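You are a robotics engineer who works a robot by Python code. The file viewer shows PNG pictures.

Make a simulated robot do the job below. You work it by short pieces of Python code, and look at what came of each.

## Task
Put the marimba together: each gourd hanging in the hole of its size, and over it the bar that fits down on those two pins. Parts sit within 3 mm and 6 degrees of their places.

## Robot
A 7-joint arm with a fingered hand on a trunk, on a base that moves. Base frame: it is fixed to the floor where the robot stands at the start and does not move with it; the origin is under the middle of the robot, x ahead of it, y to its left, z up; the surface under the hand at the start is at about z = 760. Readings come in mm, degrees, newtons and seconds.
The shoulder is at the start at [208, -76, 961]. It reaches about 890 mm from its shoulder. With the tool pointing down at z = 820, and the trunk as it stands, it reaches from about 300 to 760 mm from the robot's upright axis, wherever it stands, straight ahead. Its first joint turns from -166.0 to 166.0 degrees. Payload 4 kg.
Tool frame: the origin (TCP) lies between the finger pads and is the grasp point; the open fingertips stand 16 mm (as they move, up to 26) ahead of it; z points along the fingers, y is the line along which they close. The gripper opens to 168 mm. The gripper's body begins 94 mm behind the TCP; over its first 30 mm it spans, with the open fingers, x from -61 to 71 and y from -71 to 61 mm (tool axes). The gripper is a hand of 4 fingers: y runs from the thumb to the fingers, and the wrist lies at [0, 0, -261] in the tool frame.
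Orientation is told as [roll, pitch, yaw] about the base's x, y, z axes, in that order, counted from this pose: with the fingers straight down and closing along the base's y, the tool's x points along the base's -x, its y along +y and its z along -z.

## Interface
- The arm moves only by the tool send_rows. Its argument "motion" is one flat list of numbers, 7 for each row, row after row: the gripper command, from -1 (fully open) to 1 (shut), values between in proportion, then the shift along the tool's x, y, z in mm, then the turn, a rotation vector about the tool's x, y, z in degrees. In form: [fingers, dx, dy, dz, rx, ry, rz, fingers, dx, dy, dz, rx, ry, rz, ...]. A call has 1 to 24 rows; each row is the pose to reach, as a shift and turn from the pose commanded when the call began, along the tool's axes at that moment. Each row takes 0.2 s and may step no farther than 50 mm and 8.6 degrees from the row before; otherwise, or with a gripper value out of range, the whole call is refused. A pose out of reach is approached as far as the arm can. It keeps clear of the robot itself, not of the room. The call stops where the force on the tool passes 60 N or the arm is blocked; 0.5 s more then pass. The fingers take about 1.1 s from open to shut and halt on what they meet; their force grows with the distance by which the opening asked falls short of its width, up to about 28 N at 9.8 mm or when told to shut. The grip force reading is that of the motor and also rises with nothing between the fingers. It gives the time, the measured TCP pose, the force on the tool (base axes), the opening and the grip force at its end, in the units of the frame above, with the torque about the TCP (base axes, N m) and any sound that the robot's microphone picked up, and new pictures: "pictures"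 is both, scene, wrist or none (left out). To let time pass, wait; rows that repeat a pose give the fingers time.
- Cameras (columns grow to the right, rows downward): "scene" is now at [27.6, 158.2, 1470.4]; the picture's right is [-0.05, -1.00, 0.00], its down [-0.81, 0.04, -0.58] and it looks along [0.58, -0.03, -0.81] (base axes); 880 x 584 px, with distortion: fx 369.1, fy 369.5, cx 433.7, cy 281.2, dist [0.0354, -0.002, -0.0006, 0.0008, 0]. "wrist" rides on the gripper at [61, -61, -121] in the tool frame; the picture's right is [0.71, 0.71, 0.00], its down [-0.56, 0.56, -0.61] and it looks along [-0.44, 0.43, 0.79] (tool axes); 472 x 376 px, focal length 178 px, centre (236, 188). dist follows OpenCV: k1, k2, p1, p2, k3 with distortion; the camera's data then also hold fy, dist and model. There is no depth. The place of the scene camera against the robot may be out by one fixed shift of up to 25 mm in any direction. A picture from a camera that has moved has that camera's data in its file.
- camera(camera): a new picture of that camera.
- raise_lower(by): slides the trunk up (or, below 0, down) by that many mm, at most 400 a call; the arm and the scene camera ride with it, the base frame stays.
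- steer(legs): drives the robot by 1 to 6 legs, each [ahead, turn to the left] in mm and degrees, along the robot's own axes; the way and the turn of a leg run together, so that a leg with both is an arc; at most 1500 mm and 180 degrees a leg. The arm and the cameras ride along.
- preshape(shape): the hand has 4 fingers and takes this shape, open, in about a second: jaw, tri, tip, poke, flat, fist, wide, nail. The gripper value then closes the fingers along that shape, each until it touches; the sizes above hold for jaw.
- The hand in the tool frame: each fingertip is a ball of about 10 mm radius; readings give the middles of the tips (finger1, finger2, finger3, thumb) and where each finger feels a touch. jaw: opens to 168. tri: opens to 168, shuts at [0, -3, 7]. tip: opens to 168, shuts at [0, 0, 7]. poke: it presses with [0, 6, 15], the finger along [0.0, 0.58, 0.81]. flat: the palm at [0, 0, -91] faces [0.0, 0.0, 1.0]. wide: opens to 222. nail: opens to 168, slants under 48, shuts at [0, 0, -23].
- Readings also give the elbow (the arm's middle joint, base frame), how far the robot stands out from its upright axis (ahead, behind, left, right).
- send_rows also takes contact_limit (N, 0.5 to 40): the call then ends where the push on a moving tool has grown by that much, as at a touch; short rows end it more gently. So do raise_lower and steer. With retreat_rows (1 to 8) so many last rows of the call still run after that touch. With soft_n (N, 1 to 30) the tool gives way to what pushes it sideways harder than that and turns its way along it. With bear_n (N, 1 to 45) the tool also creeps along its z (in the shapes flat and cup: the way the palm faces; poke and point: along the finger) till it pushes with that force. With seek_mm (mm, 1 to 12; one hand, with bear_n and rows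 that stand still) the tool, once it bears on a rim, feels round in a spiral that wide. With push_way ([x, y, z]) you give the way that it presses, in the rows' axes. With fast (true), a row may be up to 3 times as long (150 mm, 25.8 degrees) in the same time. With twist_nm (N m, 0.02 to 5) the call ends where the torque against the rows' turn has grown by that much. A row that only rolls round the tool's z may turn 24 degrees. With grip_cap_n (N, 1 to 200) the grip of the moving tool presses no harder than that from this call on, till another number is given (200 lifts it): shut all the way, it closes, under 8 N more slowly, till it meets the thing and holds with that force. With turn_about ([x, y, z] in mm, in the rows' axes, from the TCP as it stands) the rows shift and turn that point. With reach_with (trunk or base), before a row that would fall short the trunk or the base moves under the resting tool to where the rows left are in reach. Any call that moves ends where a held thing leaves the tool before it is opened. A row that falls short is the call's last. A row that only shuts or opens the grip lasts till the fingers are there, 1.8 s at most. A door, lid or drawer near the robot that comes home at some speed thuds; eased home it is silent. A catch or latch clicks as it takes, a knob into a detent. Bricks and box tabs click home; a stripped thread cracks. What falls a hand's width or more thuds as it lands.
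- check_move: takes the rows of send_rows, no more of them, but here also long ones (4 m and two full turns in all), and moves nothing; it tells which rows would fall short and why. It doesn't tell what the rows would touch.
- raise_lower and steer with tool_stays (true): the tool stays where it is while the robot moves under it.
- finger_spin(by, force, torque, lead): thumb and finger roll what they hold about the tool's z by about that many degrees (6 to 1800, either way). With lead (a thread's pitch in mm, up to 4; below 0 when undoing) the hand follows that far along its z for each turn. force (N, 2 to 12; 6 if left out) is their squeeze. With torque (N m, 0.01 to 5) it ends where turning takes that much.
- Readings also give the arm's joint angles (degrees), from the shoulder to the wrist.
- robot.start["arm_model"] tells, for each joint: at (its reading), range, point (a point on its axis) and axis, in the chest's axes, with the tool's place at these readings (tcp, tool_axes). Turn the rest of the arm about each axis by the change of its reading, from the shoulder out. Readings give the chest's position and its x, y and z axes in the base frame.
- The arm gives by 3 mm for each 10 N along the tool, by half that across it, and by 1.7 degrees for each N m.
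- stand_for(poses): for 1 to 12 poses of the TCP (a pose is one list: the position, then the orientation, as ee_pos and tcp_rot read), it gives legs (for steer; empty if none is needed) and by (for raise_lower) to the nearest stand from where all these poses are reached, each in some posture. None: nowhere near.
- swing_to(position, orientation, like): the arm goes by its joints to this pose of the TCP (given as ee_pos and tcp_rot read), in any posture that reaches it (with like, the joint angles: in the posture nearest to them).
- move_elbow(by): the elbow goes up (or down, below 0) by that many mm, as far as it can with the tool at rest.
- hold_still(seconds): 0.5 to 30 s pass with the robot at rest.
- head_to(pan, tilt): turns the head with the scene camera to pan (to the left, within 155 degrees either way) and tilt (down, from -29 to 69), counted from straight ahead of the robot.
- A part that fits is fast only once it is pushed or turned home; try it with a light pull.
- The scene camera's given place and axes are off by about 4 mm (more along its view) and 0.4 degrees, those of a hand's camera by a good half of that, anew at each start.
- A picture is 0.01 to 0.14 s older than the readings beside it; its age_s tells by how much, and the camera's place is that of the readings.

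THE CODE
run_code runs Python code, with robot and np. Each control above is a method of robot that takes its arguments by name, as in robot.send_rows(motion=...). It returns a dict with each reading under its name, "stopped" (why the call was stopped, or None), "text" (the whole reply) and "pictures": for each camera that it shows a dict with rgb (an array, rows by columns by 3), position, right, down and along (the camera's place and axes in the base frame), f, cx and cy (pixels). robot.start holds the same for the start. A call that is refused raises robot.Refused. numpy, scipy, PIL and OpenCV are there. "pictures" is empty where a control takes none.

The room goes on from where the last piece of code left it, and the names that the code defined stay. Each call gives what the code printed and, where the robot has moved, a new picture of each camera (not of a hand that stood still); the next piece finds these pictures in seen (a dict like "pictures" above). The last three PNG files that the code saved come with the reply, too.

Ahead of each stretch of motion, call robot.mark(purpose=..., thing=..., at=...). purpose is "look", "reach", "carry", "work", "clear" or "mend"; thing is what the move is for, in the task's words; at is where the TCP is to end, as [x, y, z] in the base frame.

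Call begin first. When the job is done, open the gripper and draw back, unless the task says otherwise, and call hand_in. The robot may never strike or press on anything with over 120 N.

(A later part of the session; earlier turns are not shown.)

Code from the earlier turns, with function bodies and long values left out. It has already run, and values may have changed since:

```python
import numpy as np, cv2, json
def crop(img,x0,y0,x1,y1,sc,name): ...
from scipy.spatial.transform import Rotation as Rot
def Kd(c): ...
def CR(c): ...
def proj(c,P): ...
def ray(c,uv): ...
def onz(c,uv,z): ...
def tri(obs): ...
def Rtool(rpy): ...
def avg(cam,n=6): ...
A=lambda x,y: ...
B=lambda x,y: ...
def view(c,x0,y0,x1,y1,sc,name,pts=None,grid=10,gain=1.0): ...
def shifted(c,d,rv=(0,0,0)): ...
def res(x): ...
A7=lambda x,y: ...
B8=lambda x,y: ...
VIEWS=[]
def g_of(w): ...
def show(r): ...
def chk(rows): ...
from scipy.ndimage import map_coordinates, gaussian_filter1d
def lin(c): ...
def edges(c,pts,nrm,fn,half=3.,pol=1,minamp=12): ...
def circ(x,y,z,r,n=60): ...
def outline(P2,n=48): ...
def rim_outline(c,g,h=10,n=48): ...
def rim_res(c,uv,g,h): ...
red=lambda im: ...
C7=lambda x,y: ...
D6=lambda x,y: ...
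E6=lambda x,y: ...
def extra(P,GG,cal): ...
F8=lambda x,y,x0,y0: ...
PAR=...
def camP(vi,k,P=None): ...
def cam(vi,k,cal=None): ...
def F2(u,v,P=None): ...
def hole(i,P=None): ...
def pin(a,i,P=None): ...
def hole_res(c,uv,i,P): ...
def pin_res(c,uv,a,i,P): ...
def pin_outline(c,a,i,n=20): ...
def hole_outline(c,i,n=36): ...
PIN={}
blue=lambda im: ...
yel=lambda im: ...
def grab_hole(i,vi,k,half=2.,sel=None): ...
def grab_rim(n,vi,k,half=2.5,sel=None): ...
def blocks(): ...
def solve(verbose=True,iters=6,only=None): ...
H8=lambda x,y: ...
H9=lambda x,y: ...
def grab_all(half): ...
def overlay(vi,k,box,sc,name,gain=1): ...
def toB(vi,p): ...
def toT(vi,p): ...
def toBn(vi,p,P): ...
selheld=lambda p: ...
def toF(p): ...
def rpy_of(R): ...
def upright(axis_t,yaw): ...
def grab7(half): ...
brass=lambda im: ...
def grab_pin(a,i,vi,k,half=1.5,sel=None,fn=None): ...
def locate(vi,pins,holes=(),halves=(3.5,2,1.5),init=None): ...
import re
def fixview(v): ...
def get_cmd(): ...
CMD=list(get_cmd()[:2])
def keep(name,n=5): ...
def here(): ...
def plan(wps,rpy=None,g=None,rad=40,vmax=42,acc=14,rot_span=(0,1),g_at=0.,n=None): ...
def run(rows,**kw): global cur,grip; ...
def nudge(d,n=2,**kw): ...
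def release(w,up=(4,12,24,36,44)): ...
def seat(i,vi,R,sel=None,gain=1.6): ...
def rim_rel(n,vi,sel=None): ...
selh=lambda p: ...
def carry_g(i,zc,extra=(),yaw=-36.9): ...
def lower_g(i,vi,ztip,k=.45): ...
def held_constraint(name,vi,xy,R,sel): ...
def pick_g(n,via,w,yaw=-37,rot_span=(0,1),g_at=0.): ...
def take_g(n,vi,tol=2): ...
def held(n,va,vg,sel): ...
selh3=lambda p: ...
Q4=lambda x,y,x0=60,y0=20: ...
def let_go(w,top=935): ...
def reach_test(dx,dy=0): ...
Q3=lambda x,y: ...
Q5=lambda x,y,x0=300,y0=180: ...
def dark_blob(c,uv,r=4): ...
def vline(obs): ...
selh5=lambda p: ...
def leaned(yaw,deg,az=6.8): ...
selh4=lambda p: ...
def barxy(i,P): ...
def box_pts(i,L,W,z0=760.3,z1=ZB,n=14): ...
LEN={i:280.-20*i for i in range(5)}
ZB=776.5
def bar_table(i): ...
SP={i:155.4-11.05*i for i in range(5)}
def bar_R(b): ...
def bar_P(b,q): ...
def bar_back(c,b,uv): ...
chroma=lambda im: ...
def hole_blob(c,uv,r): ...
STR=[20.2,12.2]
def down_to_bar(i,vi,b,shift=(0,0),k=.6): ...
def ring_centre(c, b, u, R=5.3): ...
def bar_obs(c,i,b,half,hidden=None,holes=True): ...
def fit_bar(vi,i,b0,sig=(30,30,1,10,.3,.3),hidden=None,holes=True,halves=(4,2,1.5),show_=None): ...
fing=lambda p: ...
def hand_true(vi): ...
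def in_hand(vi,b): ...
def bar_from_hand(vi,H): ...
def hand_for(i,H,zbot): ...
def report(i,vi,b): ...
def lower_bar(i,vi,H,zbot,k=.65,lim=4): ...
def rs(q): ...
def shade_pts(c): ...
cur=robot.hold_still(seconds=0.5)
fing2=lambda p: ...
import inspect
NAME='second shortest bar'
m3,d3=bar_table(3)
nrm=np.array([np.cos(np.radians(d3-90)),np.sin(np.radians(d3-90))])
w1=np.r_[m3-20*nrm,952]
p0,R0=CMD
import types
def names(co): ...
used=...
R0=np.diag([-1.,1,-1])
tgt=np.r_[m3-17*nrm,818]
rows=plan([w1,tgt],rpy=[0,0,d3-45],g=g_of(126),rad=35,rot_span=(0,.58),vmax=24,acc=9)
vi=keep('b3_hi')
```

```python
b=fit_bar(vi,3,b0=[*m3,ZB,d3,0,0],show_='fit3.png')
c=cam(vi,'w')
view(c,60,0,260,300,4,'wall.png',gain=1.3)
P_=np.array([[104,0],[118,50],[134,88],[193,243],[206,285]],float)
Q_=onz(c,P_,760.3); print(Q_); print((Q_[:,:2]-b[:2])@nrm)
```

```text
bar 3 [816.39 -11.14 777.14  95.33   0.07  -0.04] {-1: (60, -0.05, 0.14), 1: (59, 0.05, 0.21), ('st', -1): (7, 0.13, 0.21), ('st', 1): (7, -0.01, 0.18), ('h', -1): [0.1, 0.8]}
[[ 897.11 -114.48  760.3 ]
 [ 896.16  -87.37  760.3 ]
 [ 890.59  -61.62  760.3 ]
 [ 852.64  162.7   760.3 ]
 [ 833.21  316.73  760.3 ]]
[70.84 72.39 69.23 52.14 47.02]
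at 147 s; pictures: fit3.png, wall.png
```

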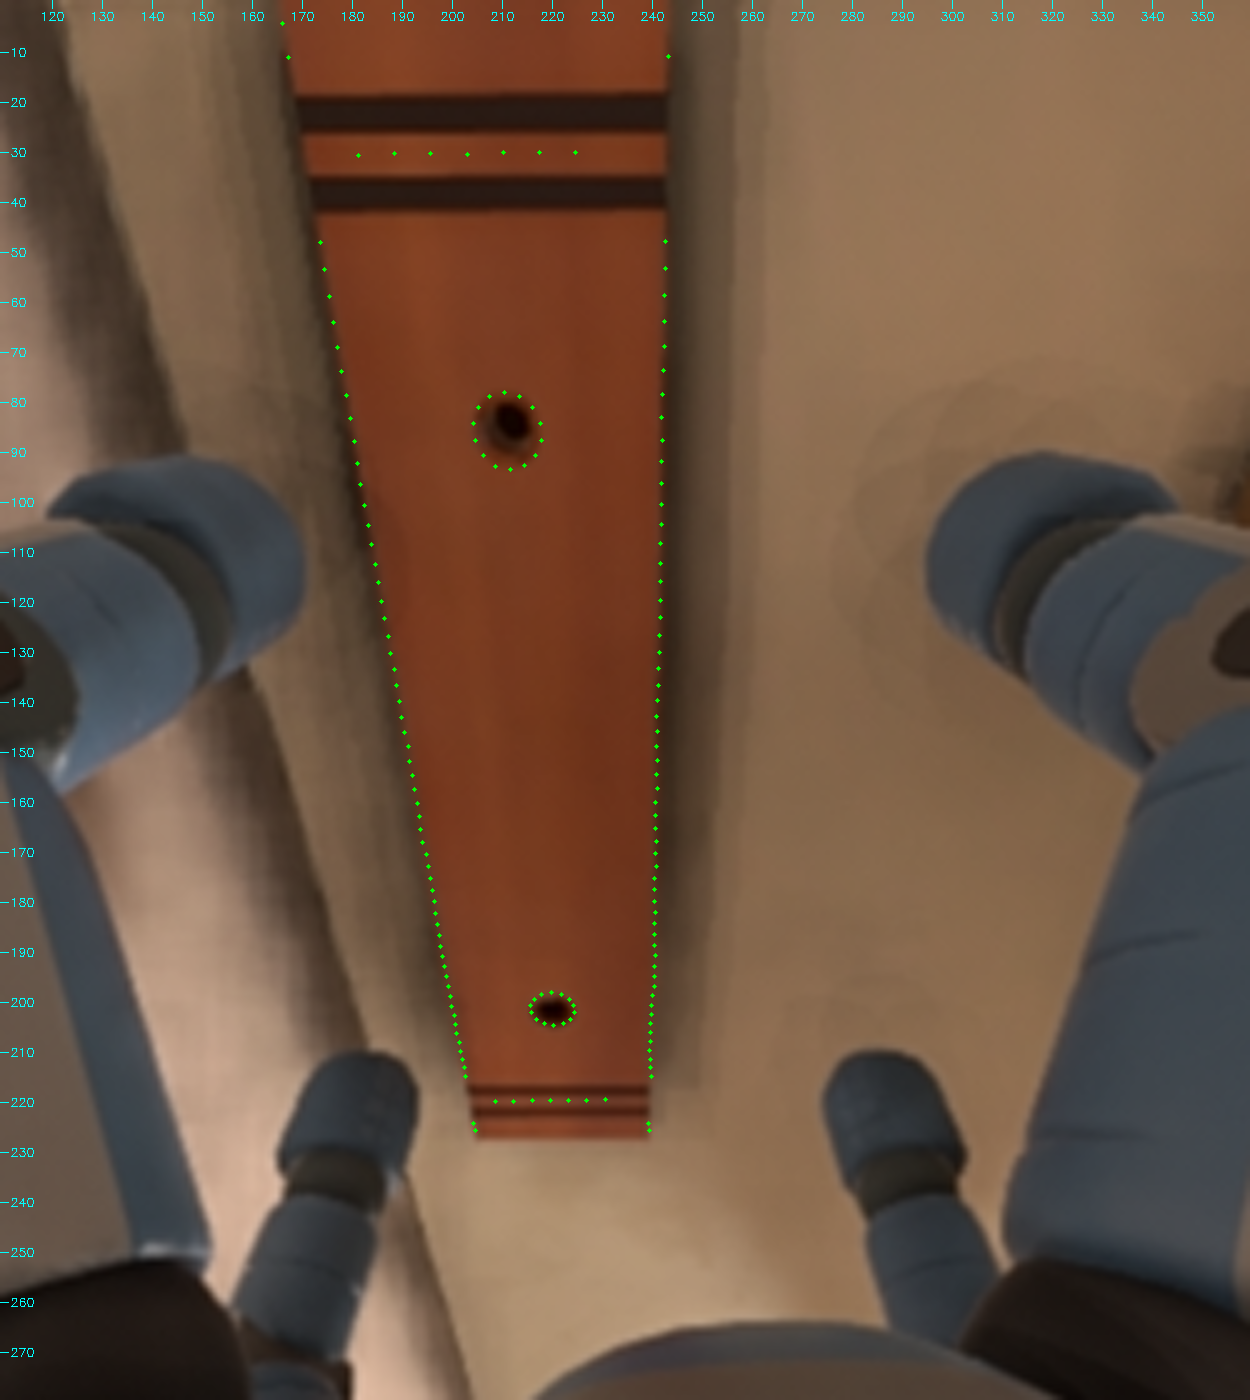

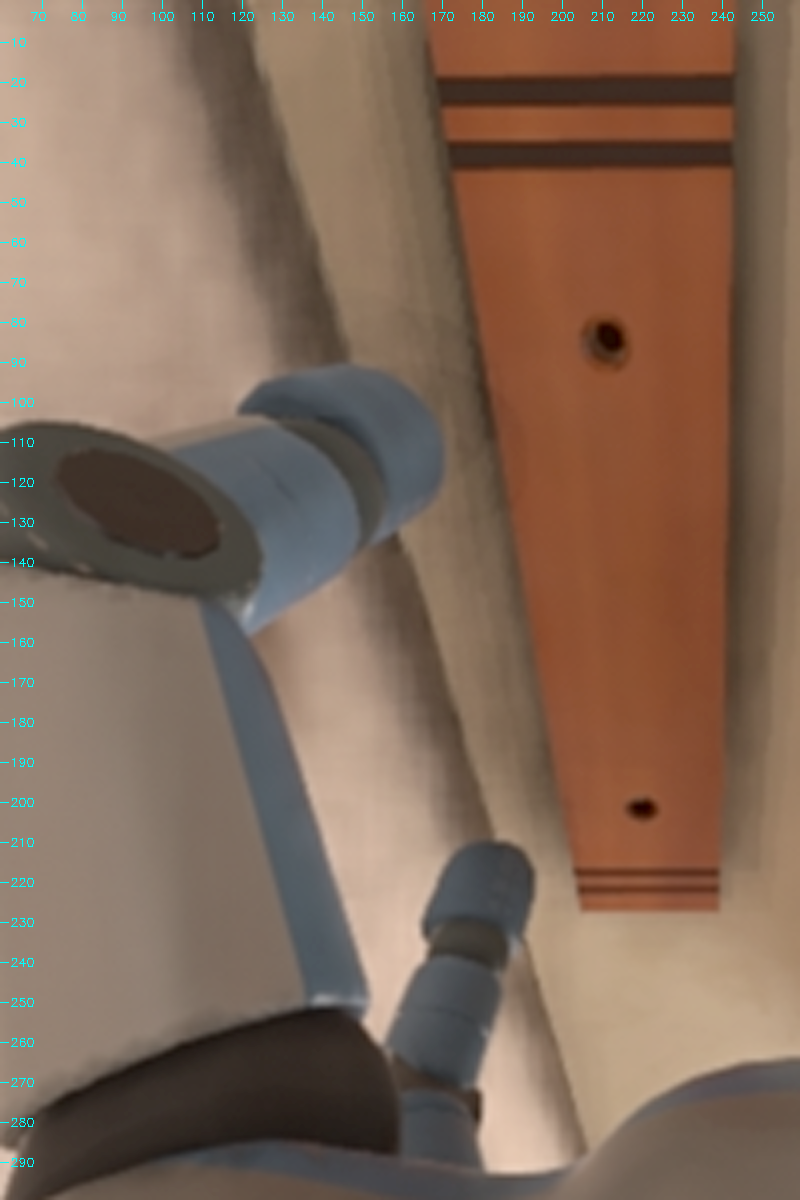

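```python
down_to_bar(3,vi,b,shift=-9.5*nrm)
print(cur['wrist_force'],cur['stopped'])
if not cur['stopped']:
    run([[1,0,0,0,0,0,0]],grip_cap_n=15)
    print(cur['text'])
```

```text
{'stopped': None, 'time_s': 148.7, 'ee_pos': [807.8, -12.1, 779.2], 'tcp_rot': [0.0, -0.2, 50.2], 'wrist_force': [0.1, 0.0, -0.8], 'ft_torque': [0.02, 0.0, 0.04], 'width': 124.9, 'gripper_force': 0.0}
   fingertips: [[72.8, -0.3, 5.4], [-0.9, 71.7, 7.0], [-72.2, -0.6, 7.5], [0.2, -71.8, 5.8]]
   joint angles: [29.7, -37.5, 61.4, 65.3, -0.2, 53.2, -132.1]
   elbow: [557.7, -47.1, 1182.2]
   joints allow a turn about the tool's z of: [310.0, -40.0]
   trunk travel left (down, up): [-575.0, 15.0]
   robot x, y, heading: [106.6, -1.4, 0.0]
[0.1, 0.0, -0.8] None
{'stopped': None, 'time_s': 152.2, 'ee_pos': [807.8, -12.2, 779.0], 'tcp_rot': [0.0, -0.2, 50.2], 'wrist_force': [0.8, -0.1, 0.0], 'ft_torque': [0.02, 0.0, 0.02], 'width': 77.1, 'gripper_force': 14.7}
   mean force: [0.06, 0.03, -0.04]
   fingertips: [[31.0, 0.0, 5.5], [-0.3, 31.9, 5.3], [-54.6, -0.3, 5.8], [0.2, -55.4, 5.7]]
   touch: [[27.2, -5.2, 5.9], [-5.1, 26.9, 5.7], [-50.1, 4.9, 7.0], [4.7, -50.3, 5.9]]
   joint angles: [29.7, -37.6, 61.4, 65.3, -0.2, 53.2, -132.1]
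   elbow: [557.7, -47.1, 1182.2]
   joints allow a turn about the tool's z of: [310.0, -40.0]
   trunk travel left (down, up): [-575.0, 15.0]
   robot x, y, heading: [106.7, -1.4, 0.0]
time_s: 152.2
ee_pos: [807.8, -12.2, 779.0]
tcp_rot: [0.0, -0.2, 50.2]
wrist_force: [0.8, -0.1, 0.0]
mean force: [0.06, 0.03, -0.04]
ft_torque: [0.02, 0.0, 0.02]
width: 77.1
gripper_force: 14.7
shape: jaw
fingertips: [[31.0, 0.0, 5.5], [-0.3, 31.9, 5.3], [-54.6, -0.3, 5.8], [0.2, -55.4, 5.7]]
touch: [[27.2, -5.2, 5.9], [-5.1, 26.9, 5.7], [-50.1, 4.9, 7.0], [4.7, -50.3, 5.9]]
joint angles: [29.7, -37.6, 61.4, 65.3, -0.2, 53.2, -132.1]
elbow: [557.7, -47.1, 1182.2]
joints allow a turn about the tool's z of: [310.0, -40.0]
trunk travel left (down, up): [-575.0, 15.0]
robot x, y, heading: [106.7, -1.4, 0.0]
stands out: [776.0, 255.0, 267.0, 267.0]
chest position: [108.2, 0.7, 1087.6]
chest axes: [[1.0, 0.0023, -0.0001], [-0.0023, 1.0, 0.0], [0.0001, 0.0, 1.0]]
head pan, tilt: [-3.1, 54.6]
at 152 s; pictures: scene, wrist
```

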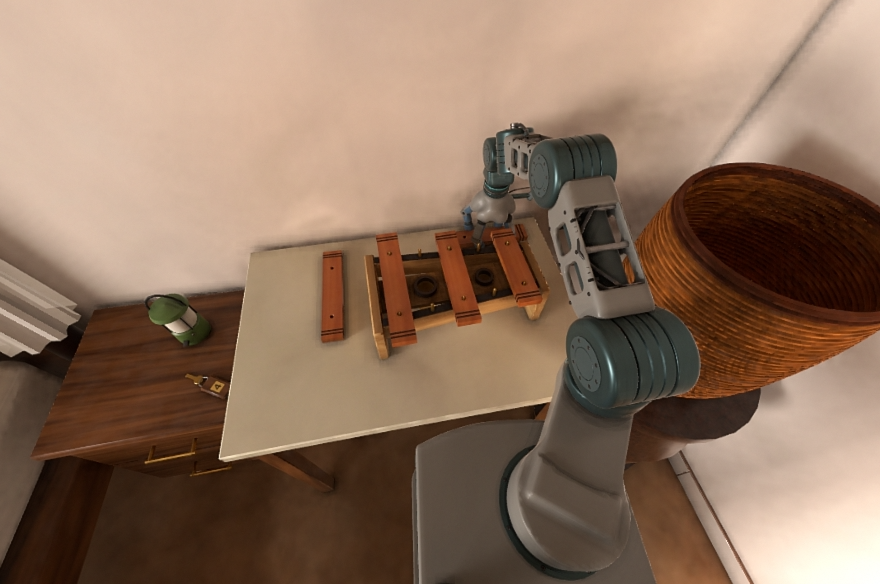

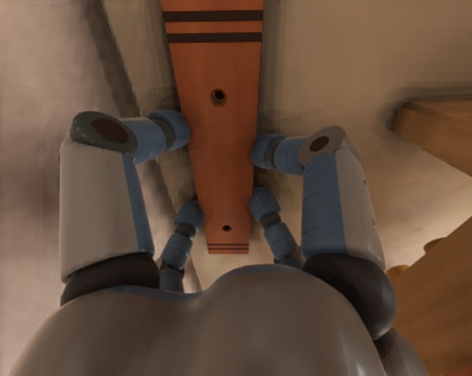

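```python
vi=keep('b3_grip')
hid3=lambda p:((p[:,1]>105)&(p[:,1]<172))|((p[:,1]>183)&(p[:,1]<236))
b3g=fit_bar(vi,3,b0=np.r_[b[:2]+VIEWS[vi]['p'][:2]*0,ZB,b[3],0,0],sig=(30,30,3,10,.5,.2),hidden=hid3,show_='fit3.png')
H=in_hand(vi,b3g); print(H[0],Rot.from_matrix(H[1]).as_euler('ZYX',degrees=True))
pt,Rt=hand_for(3,H,917); print(pt,rpy_of(Rt))
```

```text
view 58 b3_grip cmd [807.74 -11.74 778.7 ] cam-based [806.32 -10.54 778.08]
bar 3 [814.52  -9.74 777.36  95.8    0.05  -0.  ] {-1: (18, 0.03, 0.18), 1: (17, -0.1, 0.22), ('st', 1): (7, 0.05, 0.07), ('h', -1): [-0.4, 0.1]}
[-5.85 -5.8   0.75] [ 134.47   -0.3  -179.86]
[606.06  42.1  933.73] [  0.12  -0.31 -37.2 ]
at 152 s; pictures: fit3.png
```

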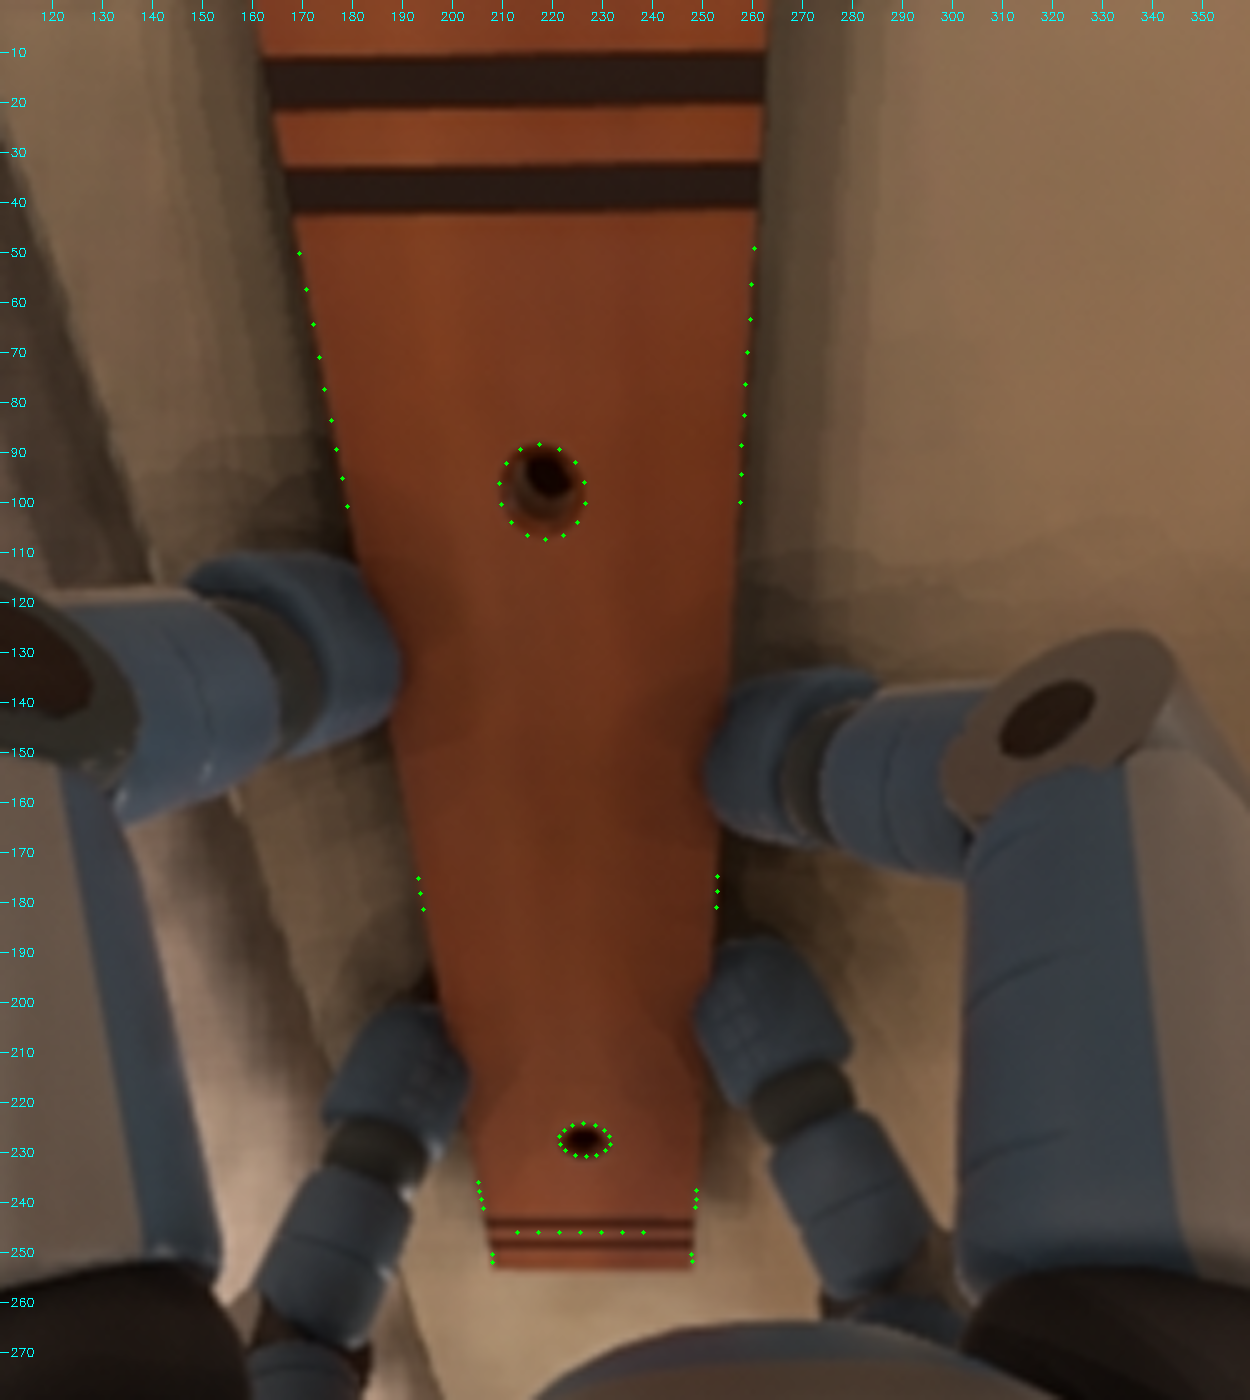

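```python
src=inspect.getsource(bar_obs).replace('min()>26','min()>23'); exec(src)
b3g=fit_bar(vi,3,b0=b3g,sig=(30,30,3,10,.5,.2),hidden=hid3)
H=in_hand(vi,b3g); print(H[0],Rot.from_matrix(H[1]).as_euler('ZYX',degrees=True))
pt,Rt=hand_for(3,H,917); print(pt,rpy_of(Rt))
p=here()
wps=[np.r_[p[:2]-4*nrm,800],np.r_[p[:2]-22*nrm,958],np.r_[pt[:2],958],pt+[0,0,.8]]
rows=plan(wps,rpy=rpy_of(Rt),rad=[10,28,18],rot_span=(.43,.88),vmax=22,acc=7)
print(len(rows)); chk(rows)
def audit(rows,i,H):
    pc,Rc=CMD; wn=np.array([np.cos(np.radians(6.8)),np.sin(np.radians(6.8))])
    for rr in rows:
        q=pc+Rc@rr[1:4]; Rq=Rc@Rot.from_rotvec(rr[4:],degrees=True).as_matrix()
        kn=np.array([q+Rq@[a*98,b_*98,-70] for a,b_ in((1,0),(0,1),(-1,0),(0,-1))])
        co=np.array([q+Rq@(H[0]+H[1]@[a*LEN[i]/2,b_*24,-16]) for a in(-1,1) for b_ in(-1,1)])
        print(q.round(0),round(rpy_of(Rq)[2]),'wall gap knuckle',round(69.5-((kn[:,:2]-m3)@wn).max()-3),'bar',round(69.5-((co[:,:2]-m3)@wn).max()),'| bar u min',toF(co)[:,0].min().round(0),'z',co[:,2].min().round(0))
audit(rows,3,H)
```

```text
bar 3 [814.58 -11.86 778.46  95.86  -0.09   0.02] {-1: (18, 0.23, 0.14), 1: (17, -0.41, 0.23), ('st', -1): (7, -0.08, 1.13), ('st', 1): (7, 0.14, 0.08), ('h', -1): [-0.8, -8.8]}
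[-4.27 -7.19 -0.36] [ 134.4    -0.16 -179.84]
[608.18  42.25 932.62] [  0.    -0.22 -37.27]
24
every row is in reach
fingertips at the last pose, as now bent (base frame): [[583.0, 61.0, 927.0], [627.0, 68.0, 928.0], [651.0, 10.0, 928.0], [575.0, -1.0, 927.0]]
[807. -12. 784.] 50 wall gap knuckle 6 bar 47 | bar u min 170.0 z 768.0
[805. -12. 795.] 50 wall gap knuckle 8 bar 49 | bar u min 168.0 z 779.0
[802. -12. 811.] 50 wall gap knuckle 11 bar 51 | bar u min 166.0 z 795.0
[801. -12. 828.] 50 wall gap knuckle 13 bar 53 | bar u min 164.0 z 812.0
[799. -13. 845.] 50 wall gap knuckle 14 bar 55 | bar u min 162.0 z 829.0
[797. -13. 862.] 50 wall gap knuckle 16 bar 57 | bar u min 160.0 z 846.0
[795. -13. 879.] 50 wall gap knuckle 18 bar 59 | bar u min 158.0 z 863.0
[793. -13. 897.] 50 wall gap knuckle 20 bar 61 | bar u min 156.0 z 881.0
[791. -13. 914.] 50 wall gap knuckle 22 bar 63 | bar u min 154.0 z 898.0
[789. -13. 931.] 50 wall gap knuckle 24 bar 65 | bar u min 152.0 z 915.0
[783. -13. 947.] 46 wall gap knuckle 24 bar 61 | bar u min 138.0 z 931.0
[770.  -9. 957.] 37 wall gap knuckle 28 bar 58 | bar u min 109.0 z 941.0
[754.  -4. 958.] 28 wall gap knuckle 38 bar 60 | bar u min 78.0 z 942.0
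[737.   1. 958.] 19 wall gap knuckle 49 bar 63 | bar u min 48.0 z 942.0
[721.   7. 958.] 10 wall gap knuckle 63 bar 68 | bar u min 21.0 z 942.0
[705.  12. 958.] 1 wall gap knuckle 79 bar 76 | bar u min -5.0 z 942.0
[688.  17. 958.] -8 wall gap knuckle 97 bar 86 | bar u min -28.0 z 942.0
[672.  22. 958.] -17 wall gap knuckle 118 bar 98 | bar u min -48.0 z 942.0
[655.  27. 958.] -26 wall gap knuckle 141 bar 114 | bar u min -66.0 z 942.0
[639.  33. 958.] -35 wall gap knuckle 166 bar 132 | bar u min -82.0 z 942.0
[623.  38. 958.] -37 wall gap knuckle 184 bar 149 | bar u min -96.0 z 942.0
[610.  42. 950.] -37 wall gap knuckle 196 bar 161 | bar u min -108.0 z 934.0
[608.  42. 939.] -37 wall gap knuckle 198 bar 162 | bar u min -110.0 z 923.0
[608.  42. 933.] -37 wall gap knuckle 198 bar 162 | bar u min -110.0 z 918.0
at 152 s; pictures: scene, wrist
```

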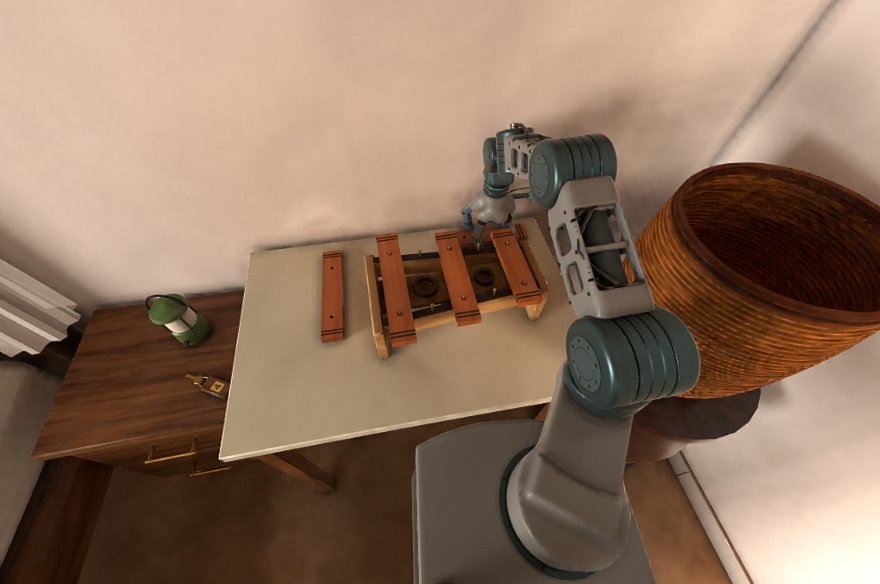

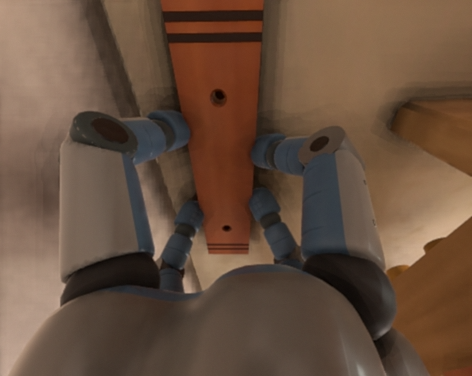

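```python
src=src.replace('min()>23','min()>33'); exec(src)
b3g=fit_bar(vi,3,b0=[814.52,-9.74,777.36,95.8,0,0],sig=(30,30,3,10,.5,.2),hidden=hid3)
c=cam(vi,'w'); print(STR)
def stripe_edges(c,b,i,sgn):
    im=lin(c)[...,0]; out=[]
    for vv in np.linspace(-15,15,7):
        us=sgn*np.linspace(LEN[i]/2-26,LEN[i]/2-7,191); pp_=proj(c,bar_P(b,np.c_[us,0*us+vv,0*us])); ok=pp_[:,1]>1
        pr=map_coordinates(im,[pp_[ok,1],pp_[ok,0]],order=1); u_=us[ok]; th=(np.percentile(pr,90)+np.percentile(pr,8))/2
        k=np.where(np.diff(np.sign(pr-th))!=0)[0]
        e=[u_[j]+(th-pr[j])/(pr[j+1]-pr[j])*(u_[j+1]-u_[j]) for j in k]
        if len(e)==4: out.append(LEN[i]/2-np.abs(e))
    return np.mean(out,0) if out else None
for sg in(-1,1): e=stripe_edges(c,b3g,3,sg); print(sg,e,None if e is None else e.mean())
```

```text
bar 3 [814.52  -9.7  777.36  95.79   0.06  -0.  ] {-1: (19, 0.03, 0.18), 1: (17, -0.1, 0.21), ('st', 1): (7, 0.04, 0.07), ('h', -1): [-0.4, 0.1]}
[20.2, 12.2]
-1 [22.37 18.5  14.37 10.53] 16.44166172756135
1 [22.11 17.2  13.62  9.26] 15.547389150172995
at 152 s; pictures: none, as the robot has not moved
```

```python
b3g[:2]+=.2*np.array([np.cos(np.radians(b3g[3])),np.sin(np.radians(b3g[3]))])
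H=in_hand(vi,b3g); H3=H
pt,Rt=hand_for(3,H,917); print(pt,rpy_of(Rt))
p=here()
wps=[np.r_[p[:2]-4*nrm,800],np.r_[p[:2]-24*nrm,958],np.r_[pt[:2],958],pt+[0,0,.8]]
rows=plan(wps,rpy=rpy_of(Rt),rad=[10,28,18],rot_span=(.41,.93),vmax=22,acc=7)
st=np.linalg.norm(np.diff(np.r_[np.zeros((1,3)),rows[:,4:]],axis=0),axis=1).max(); print(len(rows),st)
audit(rows,3,H)
assert st<8.5
robot.mark(purpose='carry',thing=NAME,at=[float(pt[0]),float(pt[1]),914.])
r=run(rows)
vi=keep('b3_near'); print(cur['wrist_force'],cur['gripper_force'])
```

```text
[605.82  42.07 933.72] [  0.12  -0.31 -37.19]
23 8.085081711124507
[807. -12. 784.] 50 wall gap knuckle 6 bar 46 | bar u min 170.0 z 767.0
[805. -12. 796.] 50 wall gap knuckle 8 bar 48 | bar u min 168.0 z 778.0
[802. -12. 813.] 50 wall gap knuckle 11 bar 51 | bar u min 166.0 z 795.0
[800. -12. 830.] 50 wall gap knuckle 13 bar 53 | bar u min 163.0 z 813.0
[798. -13. 848.] 50 wall gap knuckle 15 bar 55 | bar u min 161.0 z 831.0
[795. -13. 866.] 50 wall gap knuckle 18 bar 58 | bar u min 159.0 z 849.0
[793. -13. 884.] 50 wall gap knuckle 20 bar 60 | bar u min 157.0 z 867.0
[791. -13. 902.] 50 wall gap knuckle 22 bar 62 | bar u min 154.0 z 885.0
[789. -14. 920.] 50 wall gap knuckle 24 bar 65 | bar u min 152.0 z 902.0
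[786. -14. 938.] 47 wall gap knuckle 24 bar 62 | bar u min 144.0 z 920.0
[776. -11. 952.] 39 wall gap knuckle 25 bar 56 | bar u min 120.0 z 935.0
[760.  -7. 958.] 31 wall gap knuckle 34 bar 58 | bar u min 90.0 z 941.0
[743.  -1. 958.] 23 wall gap knuckle 45 bar 62 | bar u min 61.0 z 941.0
[726.   4. 958.] 15 wall gap knuckle 59 bar 68 | bar u min 33.0 z 941.0
[709.  10. 958.] 7 wall gap knuckle 74 bar 75 | bar u min 7.0 z 941.0
[691.  15. 958.] -1 wall gap knuckle 92 bar 85 | bar u min -18.0 z 941.0
[674.  21. 958.] -9 wall gap knuckle 111 bar 96 | bar u min -40.0 z 941.0
[657.  26. 958.] -17 wall gap knuckle 132 bar 110 | bar u min -60.0 z 941.0
[640.  31. 958.] -25 wall gap knuckle 155 bar 126 | bar u min -79.0 z 941.0
[623.  37. 958.] -34 wall gap knuckle 180 bar 145 | bar u min -95.0 z 941.0
[608.  41. 951.] -37 wall gap knuckle 198 bar 160 | bar u min -108.0 z 935.0
[606.  42. 940.] -37 wall gap knuckle 200 bar 162 | bar u min -110.0 z 924.0
[606.  42. 935.] -37 wall gap knuckle 200 bar 162 | bar u min -110.0 z 918.0
{'stopped': None, 'time_s': 157.3, 'ee_pos': [605.1, 42.0, 934.7], 'tcp_rot': [0.1, -0.3, -37.1], 'wrist_force': [0.4, -0.6, -0.9], 'ft_torque': [-0.01, -0.03, -0.01], 'width': 76.8, 'gripper_force': 14.7}
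   fingertips: [[31.0, 0.0, 5.5], [-0.3, 31.9, 5.3], [-54.6, -0.3, 5.8], [0.2, -55.4, 5.7]]
   touch: [[26.7, -4.9, 6.1], [-4.4, 27.1, 6.8], [-50.4, 4.9, 5.6], [4.9, -51.3, 5.5]]
   joint angles: [38.0, -63.4, 11.2, 116.1, 0.4, 52.5, -27.7]
   elbow: [378.2, -64.0, 1341.1]
   joints allow a turn about the tool's z of: [210.0, -140.0]
   trunk travel left (down, up): [-575.0, 15.0]
   robot x, y, heading: [106.6, -1.4, 0.0]
view 59 b3_near cmd [605.82  42.07 934.52] cam-based [603.41  41.9  933.62]
[0.4, -0.6, -0.9] 14.7
at 157 s; pictures: scene, wrist
```

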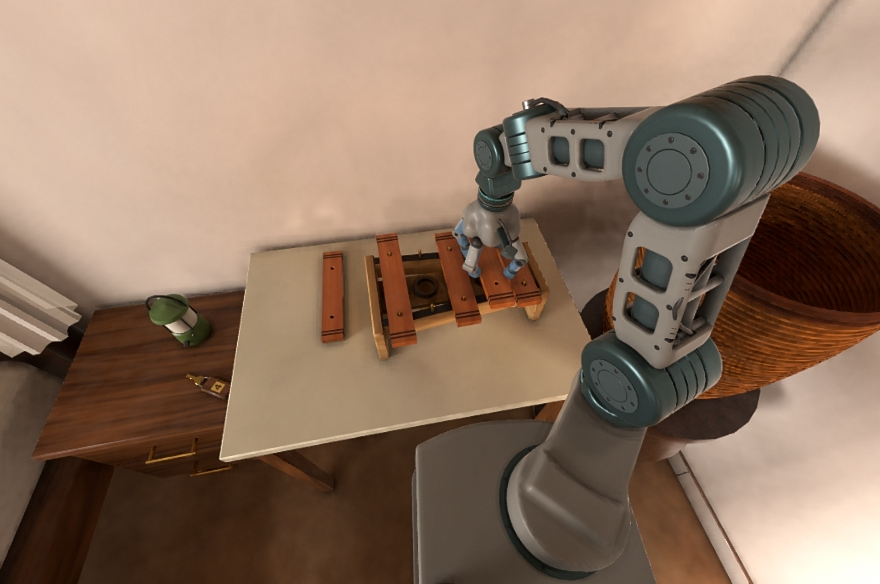

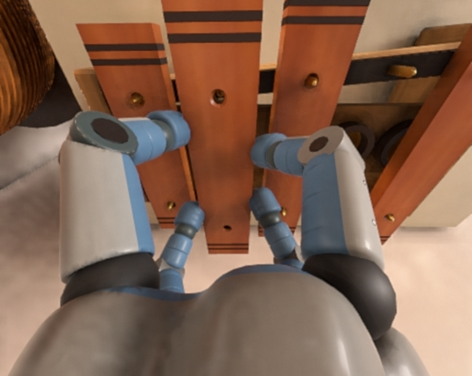

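```python
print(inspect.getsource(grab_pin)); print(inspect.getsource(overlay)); print(PIN)
locate(vi,[('n',1,None)])
bh=bar_from_hand(vi,H); report(3,vi,bh)
c=cam(vi,'w')
pts=[]
for a in 'nf':
    for i in (1,2,3,4):
        q=pin(a,i); print(a,i,q)
        pts.append(proj(c,np.array([[q[0],q[1],909.]])))
        if i in (2,4): pts.append(proj(c,circ(q[0],q[1],901.3,5.3,12)))
pts.append(proj(c,bar_P(bh,circ(-SP[3]/2,0,0,5.3,14))))
view(c,110,50,430,240,5,'near3.png',pts=np.concatenate(pts))
```

```text
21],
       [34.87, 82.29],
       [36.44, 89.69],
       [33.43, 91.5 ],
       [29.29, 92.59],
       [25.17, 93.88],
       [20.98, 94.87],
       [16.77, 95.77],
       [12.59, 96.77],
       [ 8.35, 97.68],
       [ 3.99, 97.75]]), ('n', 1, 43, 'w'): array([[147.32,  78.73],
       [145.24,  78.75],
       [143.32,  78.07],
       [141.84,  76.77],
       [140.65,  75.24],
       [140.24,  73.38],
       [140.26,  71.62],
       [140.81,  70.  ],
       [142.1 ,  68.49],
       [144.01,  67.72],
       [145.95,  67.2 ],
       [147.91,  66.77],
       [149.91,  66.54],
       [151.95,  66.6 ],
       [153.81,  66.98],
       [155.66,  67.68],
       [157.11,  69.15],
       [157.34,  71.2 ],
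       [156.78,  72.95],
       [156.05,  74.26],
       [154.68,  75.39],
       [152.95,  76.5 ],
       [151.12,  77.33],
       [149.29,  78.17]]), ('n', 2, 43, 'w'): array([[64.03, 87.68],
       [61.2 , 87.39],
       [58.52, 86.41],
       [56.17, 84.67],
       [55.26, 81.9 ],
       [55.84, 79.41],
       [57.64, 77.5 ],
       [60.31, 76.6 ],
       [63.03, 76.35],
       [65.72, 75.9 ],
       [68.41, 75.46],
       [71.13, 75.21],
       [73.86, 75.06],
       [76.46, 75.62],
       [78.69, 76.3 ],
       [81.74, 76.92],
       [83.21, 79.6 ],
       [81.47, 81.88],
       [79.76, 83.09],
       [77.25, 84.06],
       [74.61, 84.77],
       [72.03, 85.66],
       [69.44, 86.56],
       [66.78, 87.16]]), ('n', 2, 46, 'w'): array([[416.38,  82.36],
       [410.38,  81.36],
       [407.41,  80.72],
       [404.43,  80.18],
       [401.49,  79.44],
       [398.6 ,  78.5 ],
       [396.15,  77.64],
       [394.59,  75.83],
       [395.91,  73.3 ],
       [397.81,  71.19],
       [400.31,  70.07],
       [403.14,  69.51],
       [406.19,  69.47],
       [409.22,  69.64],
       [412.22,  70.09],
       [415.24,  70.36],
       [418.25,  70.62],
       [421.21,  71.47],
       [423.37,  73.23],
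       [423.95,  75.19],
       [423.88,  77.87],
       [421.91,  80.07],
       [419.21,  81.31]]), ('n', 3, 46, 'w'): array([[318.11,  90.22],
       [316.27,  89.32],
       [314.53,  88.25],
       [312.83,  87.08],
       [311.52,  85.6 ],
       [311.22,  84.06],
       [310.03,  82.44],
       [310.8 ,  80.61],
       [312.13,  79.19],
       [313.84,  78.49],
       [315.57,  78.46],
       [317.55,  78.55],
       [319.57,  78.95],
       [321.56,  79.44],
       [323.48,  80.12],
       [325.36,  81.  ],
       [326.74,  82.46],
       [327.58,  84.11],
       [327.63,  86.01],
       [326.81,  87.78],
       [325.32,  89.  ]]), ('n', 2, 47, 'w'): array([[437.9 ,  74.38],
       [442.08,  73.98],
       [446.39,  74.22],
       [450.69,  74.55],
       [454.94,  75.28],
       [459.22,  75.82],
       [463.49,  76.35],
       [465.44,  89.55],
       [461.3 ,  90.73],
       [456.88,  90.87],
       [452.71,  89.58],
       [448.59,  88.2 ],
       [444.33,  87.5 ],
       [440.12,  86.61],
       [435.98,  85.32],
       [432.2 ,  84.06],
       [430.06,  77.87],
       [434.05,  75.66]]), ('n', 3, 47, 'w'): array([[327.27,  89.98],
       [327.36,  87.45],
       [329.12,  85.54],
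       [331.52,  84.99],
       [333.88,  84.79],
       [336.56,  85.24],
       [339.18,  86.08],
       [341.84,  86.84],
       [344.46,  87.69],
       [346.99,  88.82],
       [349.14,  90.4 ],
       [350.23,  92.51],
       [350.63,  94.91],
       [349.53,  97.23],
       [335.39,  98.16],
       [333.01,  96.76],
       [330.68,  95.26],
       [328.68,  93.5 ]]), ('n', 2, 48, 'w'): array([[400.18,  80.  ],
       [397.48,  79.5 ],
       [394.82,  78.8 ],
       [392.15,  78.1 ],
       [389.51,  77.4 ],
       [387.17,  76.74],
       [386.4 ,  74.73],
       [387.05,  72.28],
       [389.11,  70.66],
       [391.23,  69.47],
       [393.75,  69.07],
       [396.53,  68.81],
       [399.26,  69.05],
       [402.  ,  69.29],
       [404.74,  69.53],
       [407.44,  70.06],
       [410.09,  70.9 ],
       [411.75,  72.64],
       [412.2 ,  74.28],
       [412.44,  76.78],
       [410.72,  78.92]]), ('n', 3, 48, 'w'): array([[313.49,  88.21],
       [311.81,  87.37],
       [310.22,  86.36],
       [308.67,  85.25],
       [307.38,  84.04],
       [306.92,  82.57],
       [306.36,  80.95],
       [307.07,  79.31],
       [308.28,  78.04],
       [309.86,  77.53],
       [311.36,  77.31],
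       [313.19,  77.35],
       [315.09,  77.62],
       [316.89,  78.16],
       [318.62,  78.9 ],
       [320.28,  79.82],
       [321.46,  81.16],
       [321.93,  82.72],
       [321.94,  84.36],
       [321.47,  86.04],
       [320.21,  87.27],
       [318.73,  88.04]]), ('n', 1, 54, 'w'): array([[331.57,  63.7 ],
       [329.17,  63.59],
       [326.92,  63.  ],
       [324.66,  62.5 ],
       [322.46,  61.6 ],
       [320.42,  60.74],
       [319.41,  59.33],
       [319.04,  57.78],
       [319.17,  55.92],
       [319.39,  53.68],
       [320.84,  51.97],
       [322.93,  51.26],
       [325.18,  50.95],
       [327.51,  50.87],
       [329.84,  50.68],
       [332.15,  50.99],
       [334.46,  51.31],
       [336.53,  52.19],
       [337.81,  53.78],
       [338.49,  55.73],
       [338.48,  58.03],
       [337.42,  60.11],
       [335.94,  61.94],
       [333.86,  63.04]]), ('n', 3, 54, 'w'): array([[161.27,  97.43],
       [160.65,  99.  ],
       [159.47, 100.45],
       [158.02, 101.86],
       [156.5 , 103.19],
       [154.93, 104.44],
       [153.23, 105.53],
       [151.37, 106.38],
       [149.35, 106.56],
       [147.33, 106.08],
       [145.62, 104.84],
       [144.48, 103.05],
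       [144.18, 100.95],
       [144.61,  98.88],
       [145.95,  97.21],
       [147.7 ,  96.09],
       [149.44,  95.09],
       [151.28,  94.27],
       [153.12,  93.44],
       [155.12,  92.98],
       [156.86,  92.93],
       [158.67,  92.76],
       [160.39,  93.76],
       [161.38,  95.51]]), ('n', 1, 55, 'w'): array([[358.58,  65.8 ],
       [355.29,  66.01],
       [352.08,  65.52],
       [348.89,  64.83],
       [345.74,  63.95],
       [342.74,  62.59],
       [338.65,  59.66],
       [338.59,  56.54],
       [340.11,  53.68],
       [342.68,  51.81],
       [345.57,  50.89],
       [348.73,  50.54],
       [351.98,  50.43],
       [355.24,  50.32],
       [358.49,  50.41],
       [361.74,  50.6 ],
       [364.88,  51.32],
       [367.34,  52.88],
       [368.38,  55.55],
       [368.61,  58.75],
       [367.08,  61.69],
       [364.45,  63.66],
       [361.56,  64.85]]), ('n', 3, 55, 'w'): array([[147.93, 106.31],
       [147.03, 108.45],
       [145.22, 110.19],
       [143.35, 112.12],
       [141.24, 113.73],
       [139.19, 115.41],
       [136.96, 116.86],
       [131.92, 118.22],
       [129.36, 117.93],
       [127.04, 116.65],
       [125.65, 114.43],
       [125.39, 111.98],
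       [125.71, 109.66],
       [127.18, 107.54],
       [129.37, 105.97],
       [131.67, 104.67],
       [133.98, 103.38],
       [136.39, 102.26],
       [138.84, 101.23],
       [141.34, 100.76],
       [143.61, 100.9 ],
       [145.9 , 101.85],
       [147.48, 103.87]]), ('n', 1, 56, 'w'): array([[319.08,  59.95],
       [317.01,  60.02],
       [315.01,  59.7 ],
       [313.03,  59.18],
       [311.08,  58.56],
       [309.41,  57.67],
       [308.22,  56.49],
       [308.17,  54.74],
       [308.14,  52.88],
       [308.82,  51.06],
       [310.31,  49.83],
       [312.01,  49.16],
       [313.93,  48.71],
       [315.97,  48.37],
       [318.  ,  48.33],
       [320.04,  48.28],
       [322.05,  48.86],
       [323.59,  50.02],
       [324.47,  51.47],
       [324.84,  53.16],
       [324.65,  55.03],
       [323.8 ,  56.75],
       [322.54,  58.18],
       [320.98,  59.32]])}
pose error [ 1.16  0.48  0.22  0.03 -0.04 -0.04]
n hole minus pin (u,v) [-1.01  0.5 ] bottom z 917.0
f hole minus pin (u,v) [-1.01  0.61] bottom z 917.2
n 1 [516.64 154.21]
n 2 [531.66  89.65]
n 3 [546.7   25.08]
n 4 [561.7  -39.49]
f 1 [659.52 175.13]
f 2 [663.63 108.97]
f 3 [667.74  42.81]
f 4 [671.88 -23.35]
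at 157 s; pictures: near3.png
```

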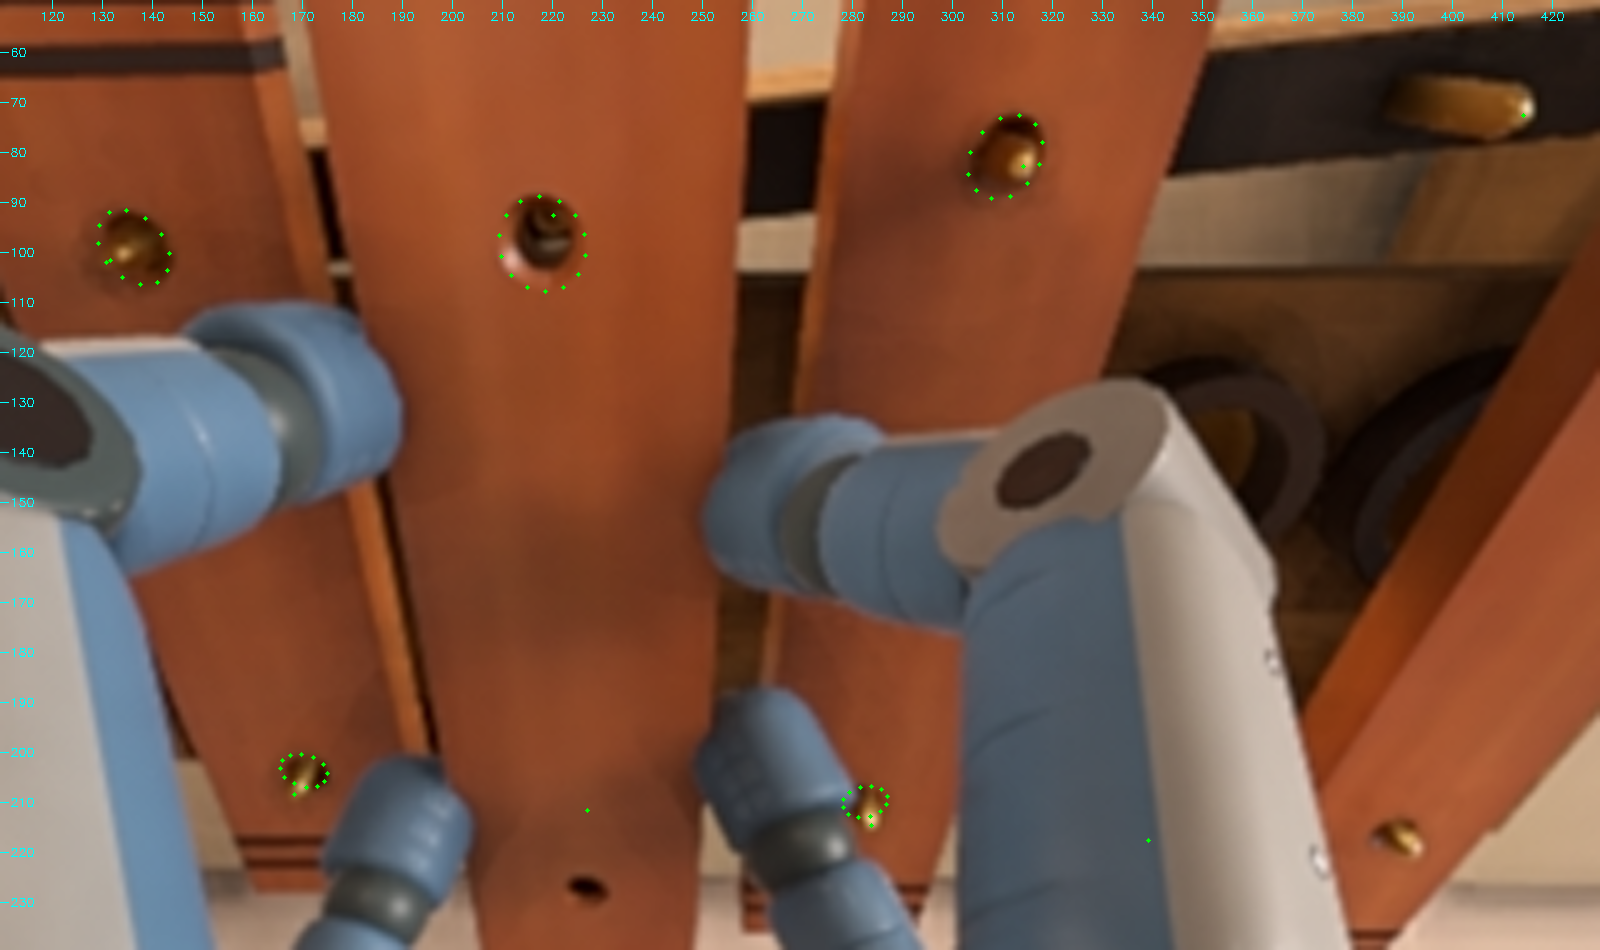

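```python
lower_bar(3,vi,H,902.3,k=.8,lim=3.5)
vi=keep('b3_on'); print(cur['wrist_force'],cur['ft_torque'],cur['gripper_force'])
import io,contextlib
locate(vi,[('n',1,None)])
bh=bar_from_hand(vi,H); report(3,vi,bh); print(toBn(vi,[0,0,0],PAR))
c=cam(vi,'w')
pts=[]
for a in 'nf':
    for i in (2,3,4):
        q=pin(a,i); pts.append(proj(c,np.array([[q[0],q[1],909.]])))
        if i in (2,4): pts.append(proj(c,circ(q[0],q[1],901.3,5.3,12)))
pts.append(proj(c,bar_P(bh,circ(-SP[3]/2,0,0,5.3,14))))
view(c,90,50,360,250,5,'near3.png',pts=np.concatenate(pts))
```

```text
[ 0.87 -0.32] 5
{'stopped': None, 'time_s': 158.8, 'ee_pos': [606.6, 42.1, 920.0], 'tcp_rot': [0.1, -0.4, -37.0], 'wrist_force': [-0.4, 0.0, -1.5], 'ft_torque': [0.0, -0.01, -0.01], 'width': 76.8, 'gripper_force': 15.2}
   fingertips: [[31.0, 0.0, 5.5], [-0.3, 31.9, 5.3], [-54.6, -0.3, 5.8], [0.2, -55.4, 5.7]]
   touch: [[26.6, -4.6, 6.9], [-4.9, 27.5, 5.5], [-50.5, 5.5, 5.9], [5.4, -51.2, 5.8]]
   joint angles: [37.9, -63.2, 13.2, 116.9, 0.4, 49.7, -27.8]
   elbow: [384.7, -61.3, 1337.9]
   joints allow a turn about the tool's z of: [210.0, -140.0]
   trunk travel left (down, up): [-575.0, 15.0]
   robot x, y, heading: [106.6, -1.4, 0.0]
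view 60 b3_on cmd [606.69  41.75 919.71] cam-based [606.63  42.11 918.68]
[-0.4, 0.0, -1.5] [0.0, -0.01, -0.01] 15.2
pose error [-0.22  0.48  0.2   0.03  0.02 -0.  ]
n hole minus pin (u,v) [0.68 0.39] bottom z 902.0
f hole minus pin (u,v) [0.68 0.63] bottom z 902.3
[606.36  42.68 918.88]
at 159 s; pictures: scene, wrist, near3.png
```

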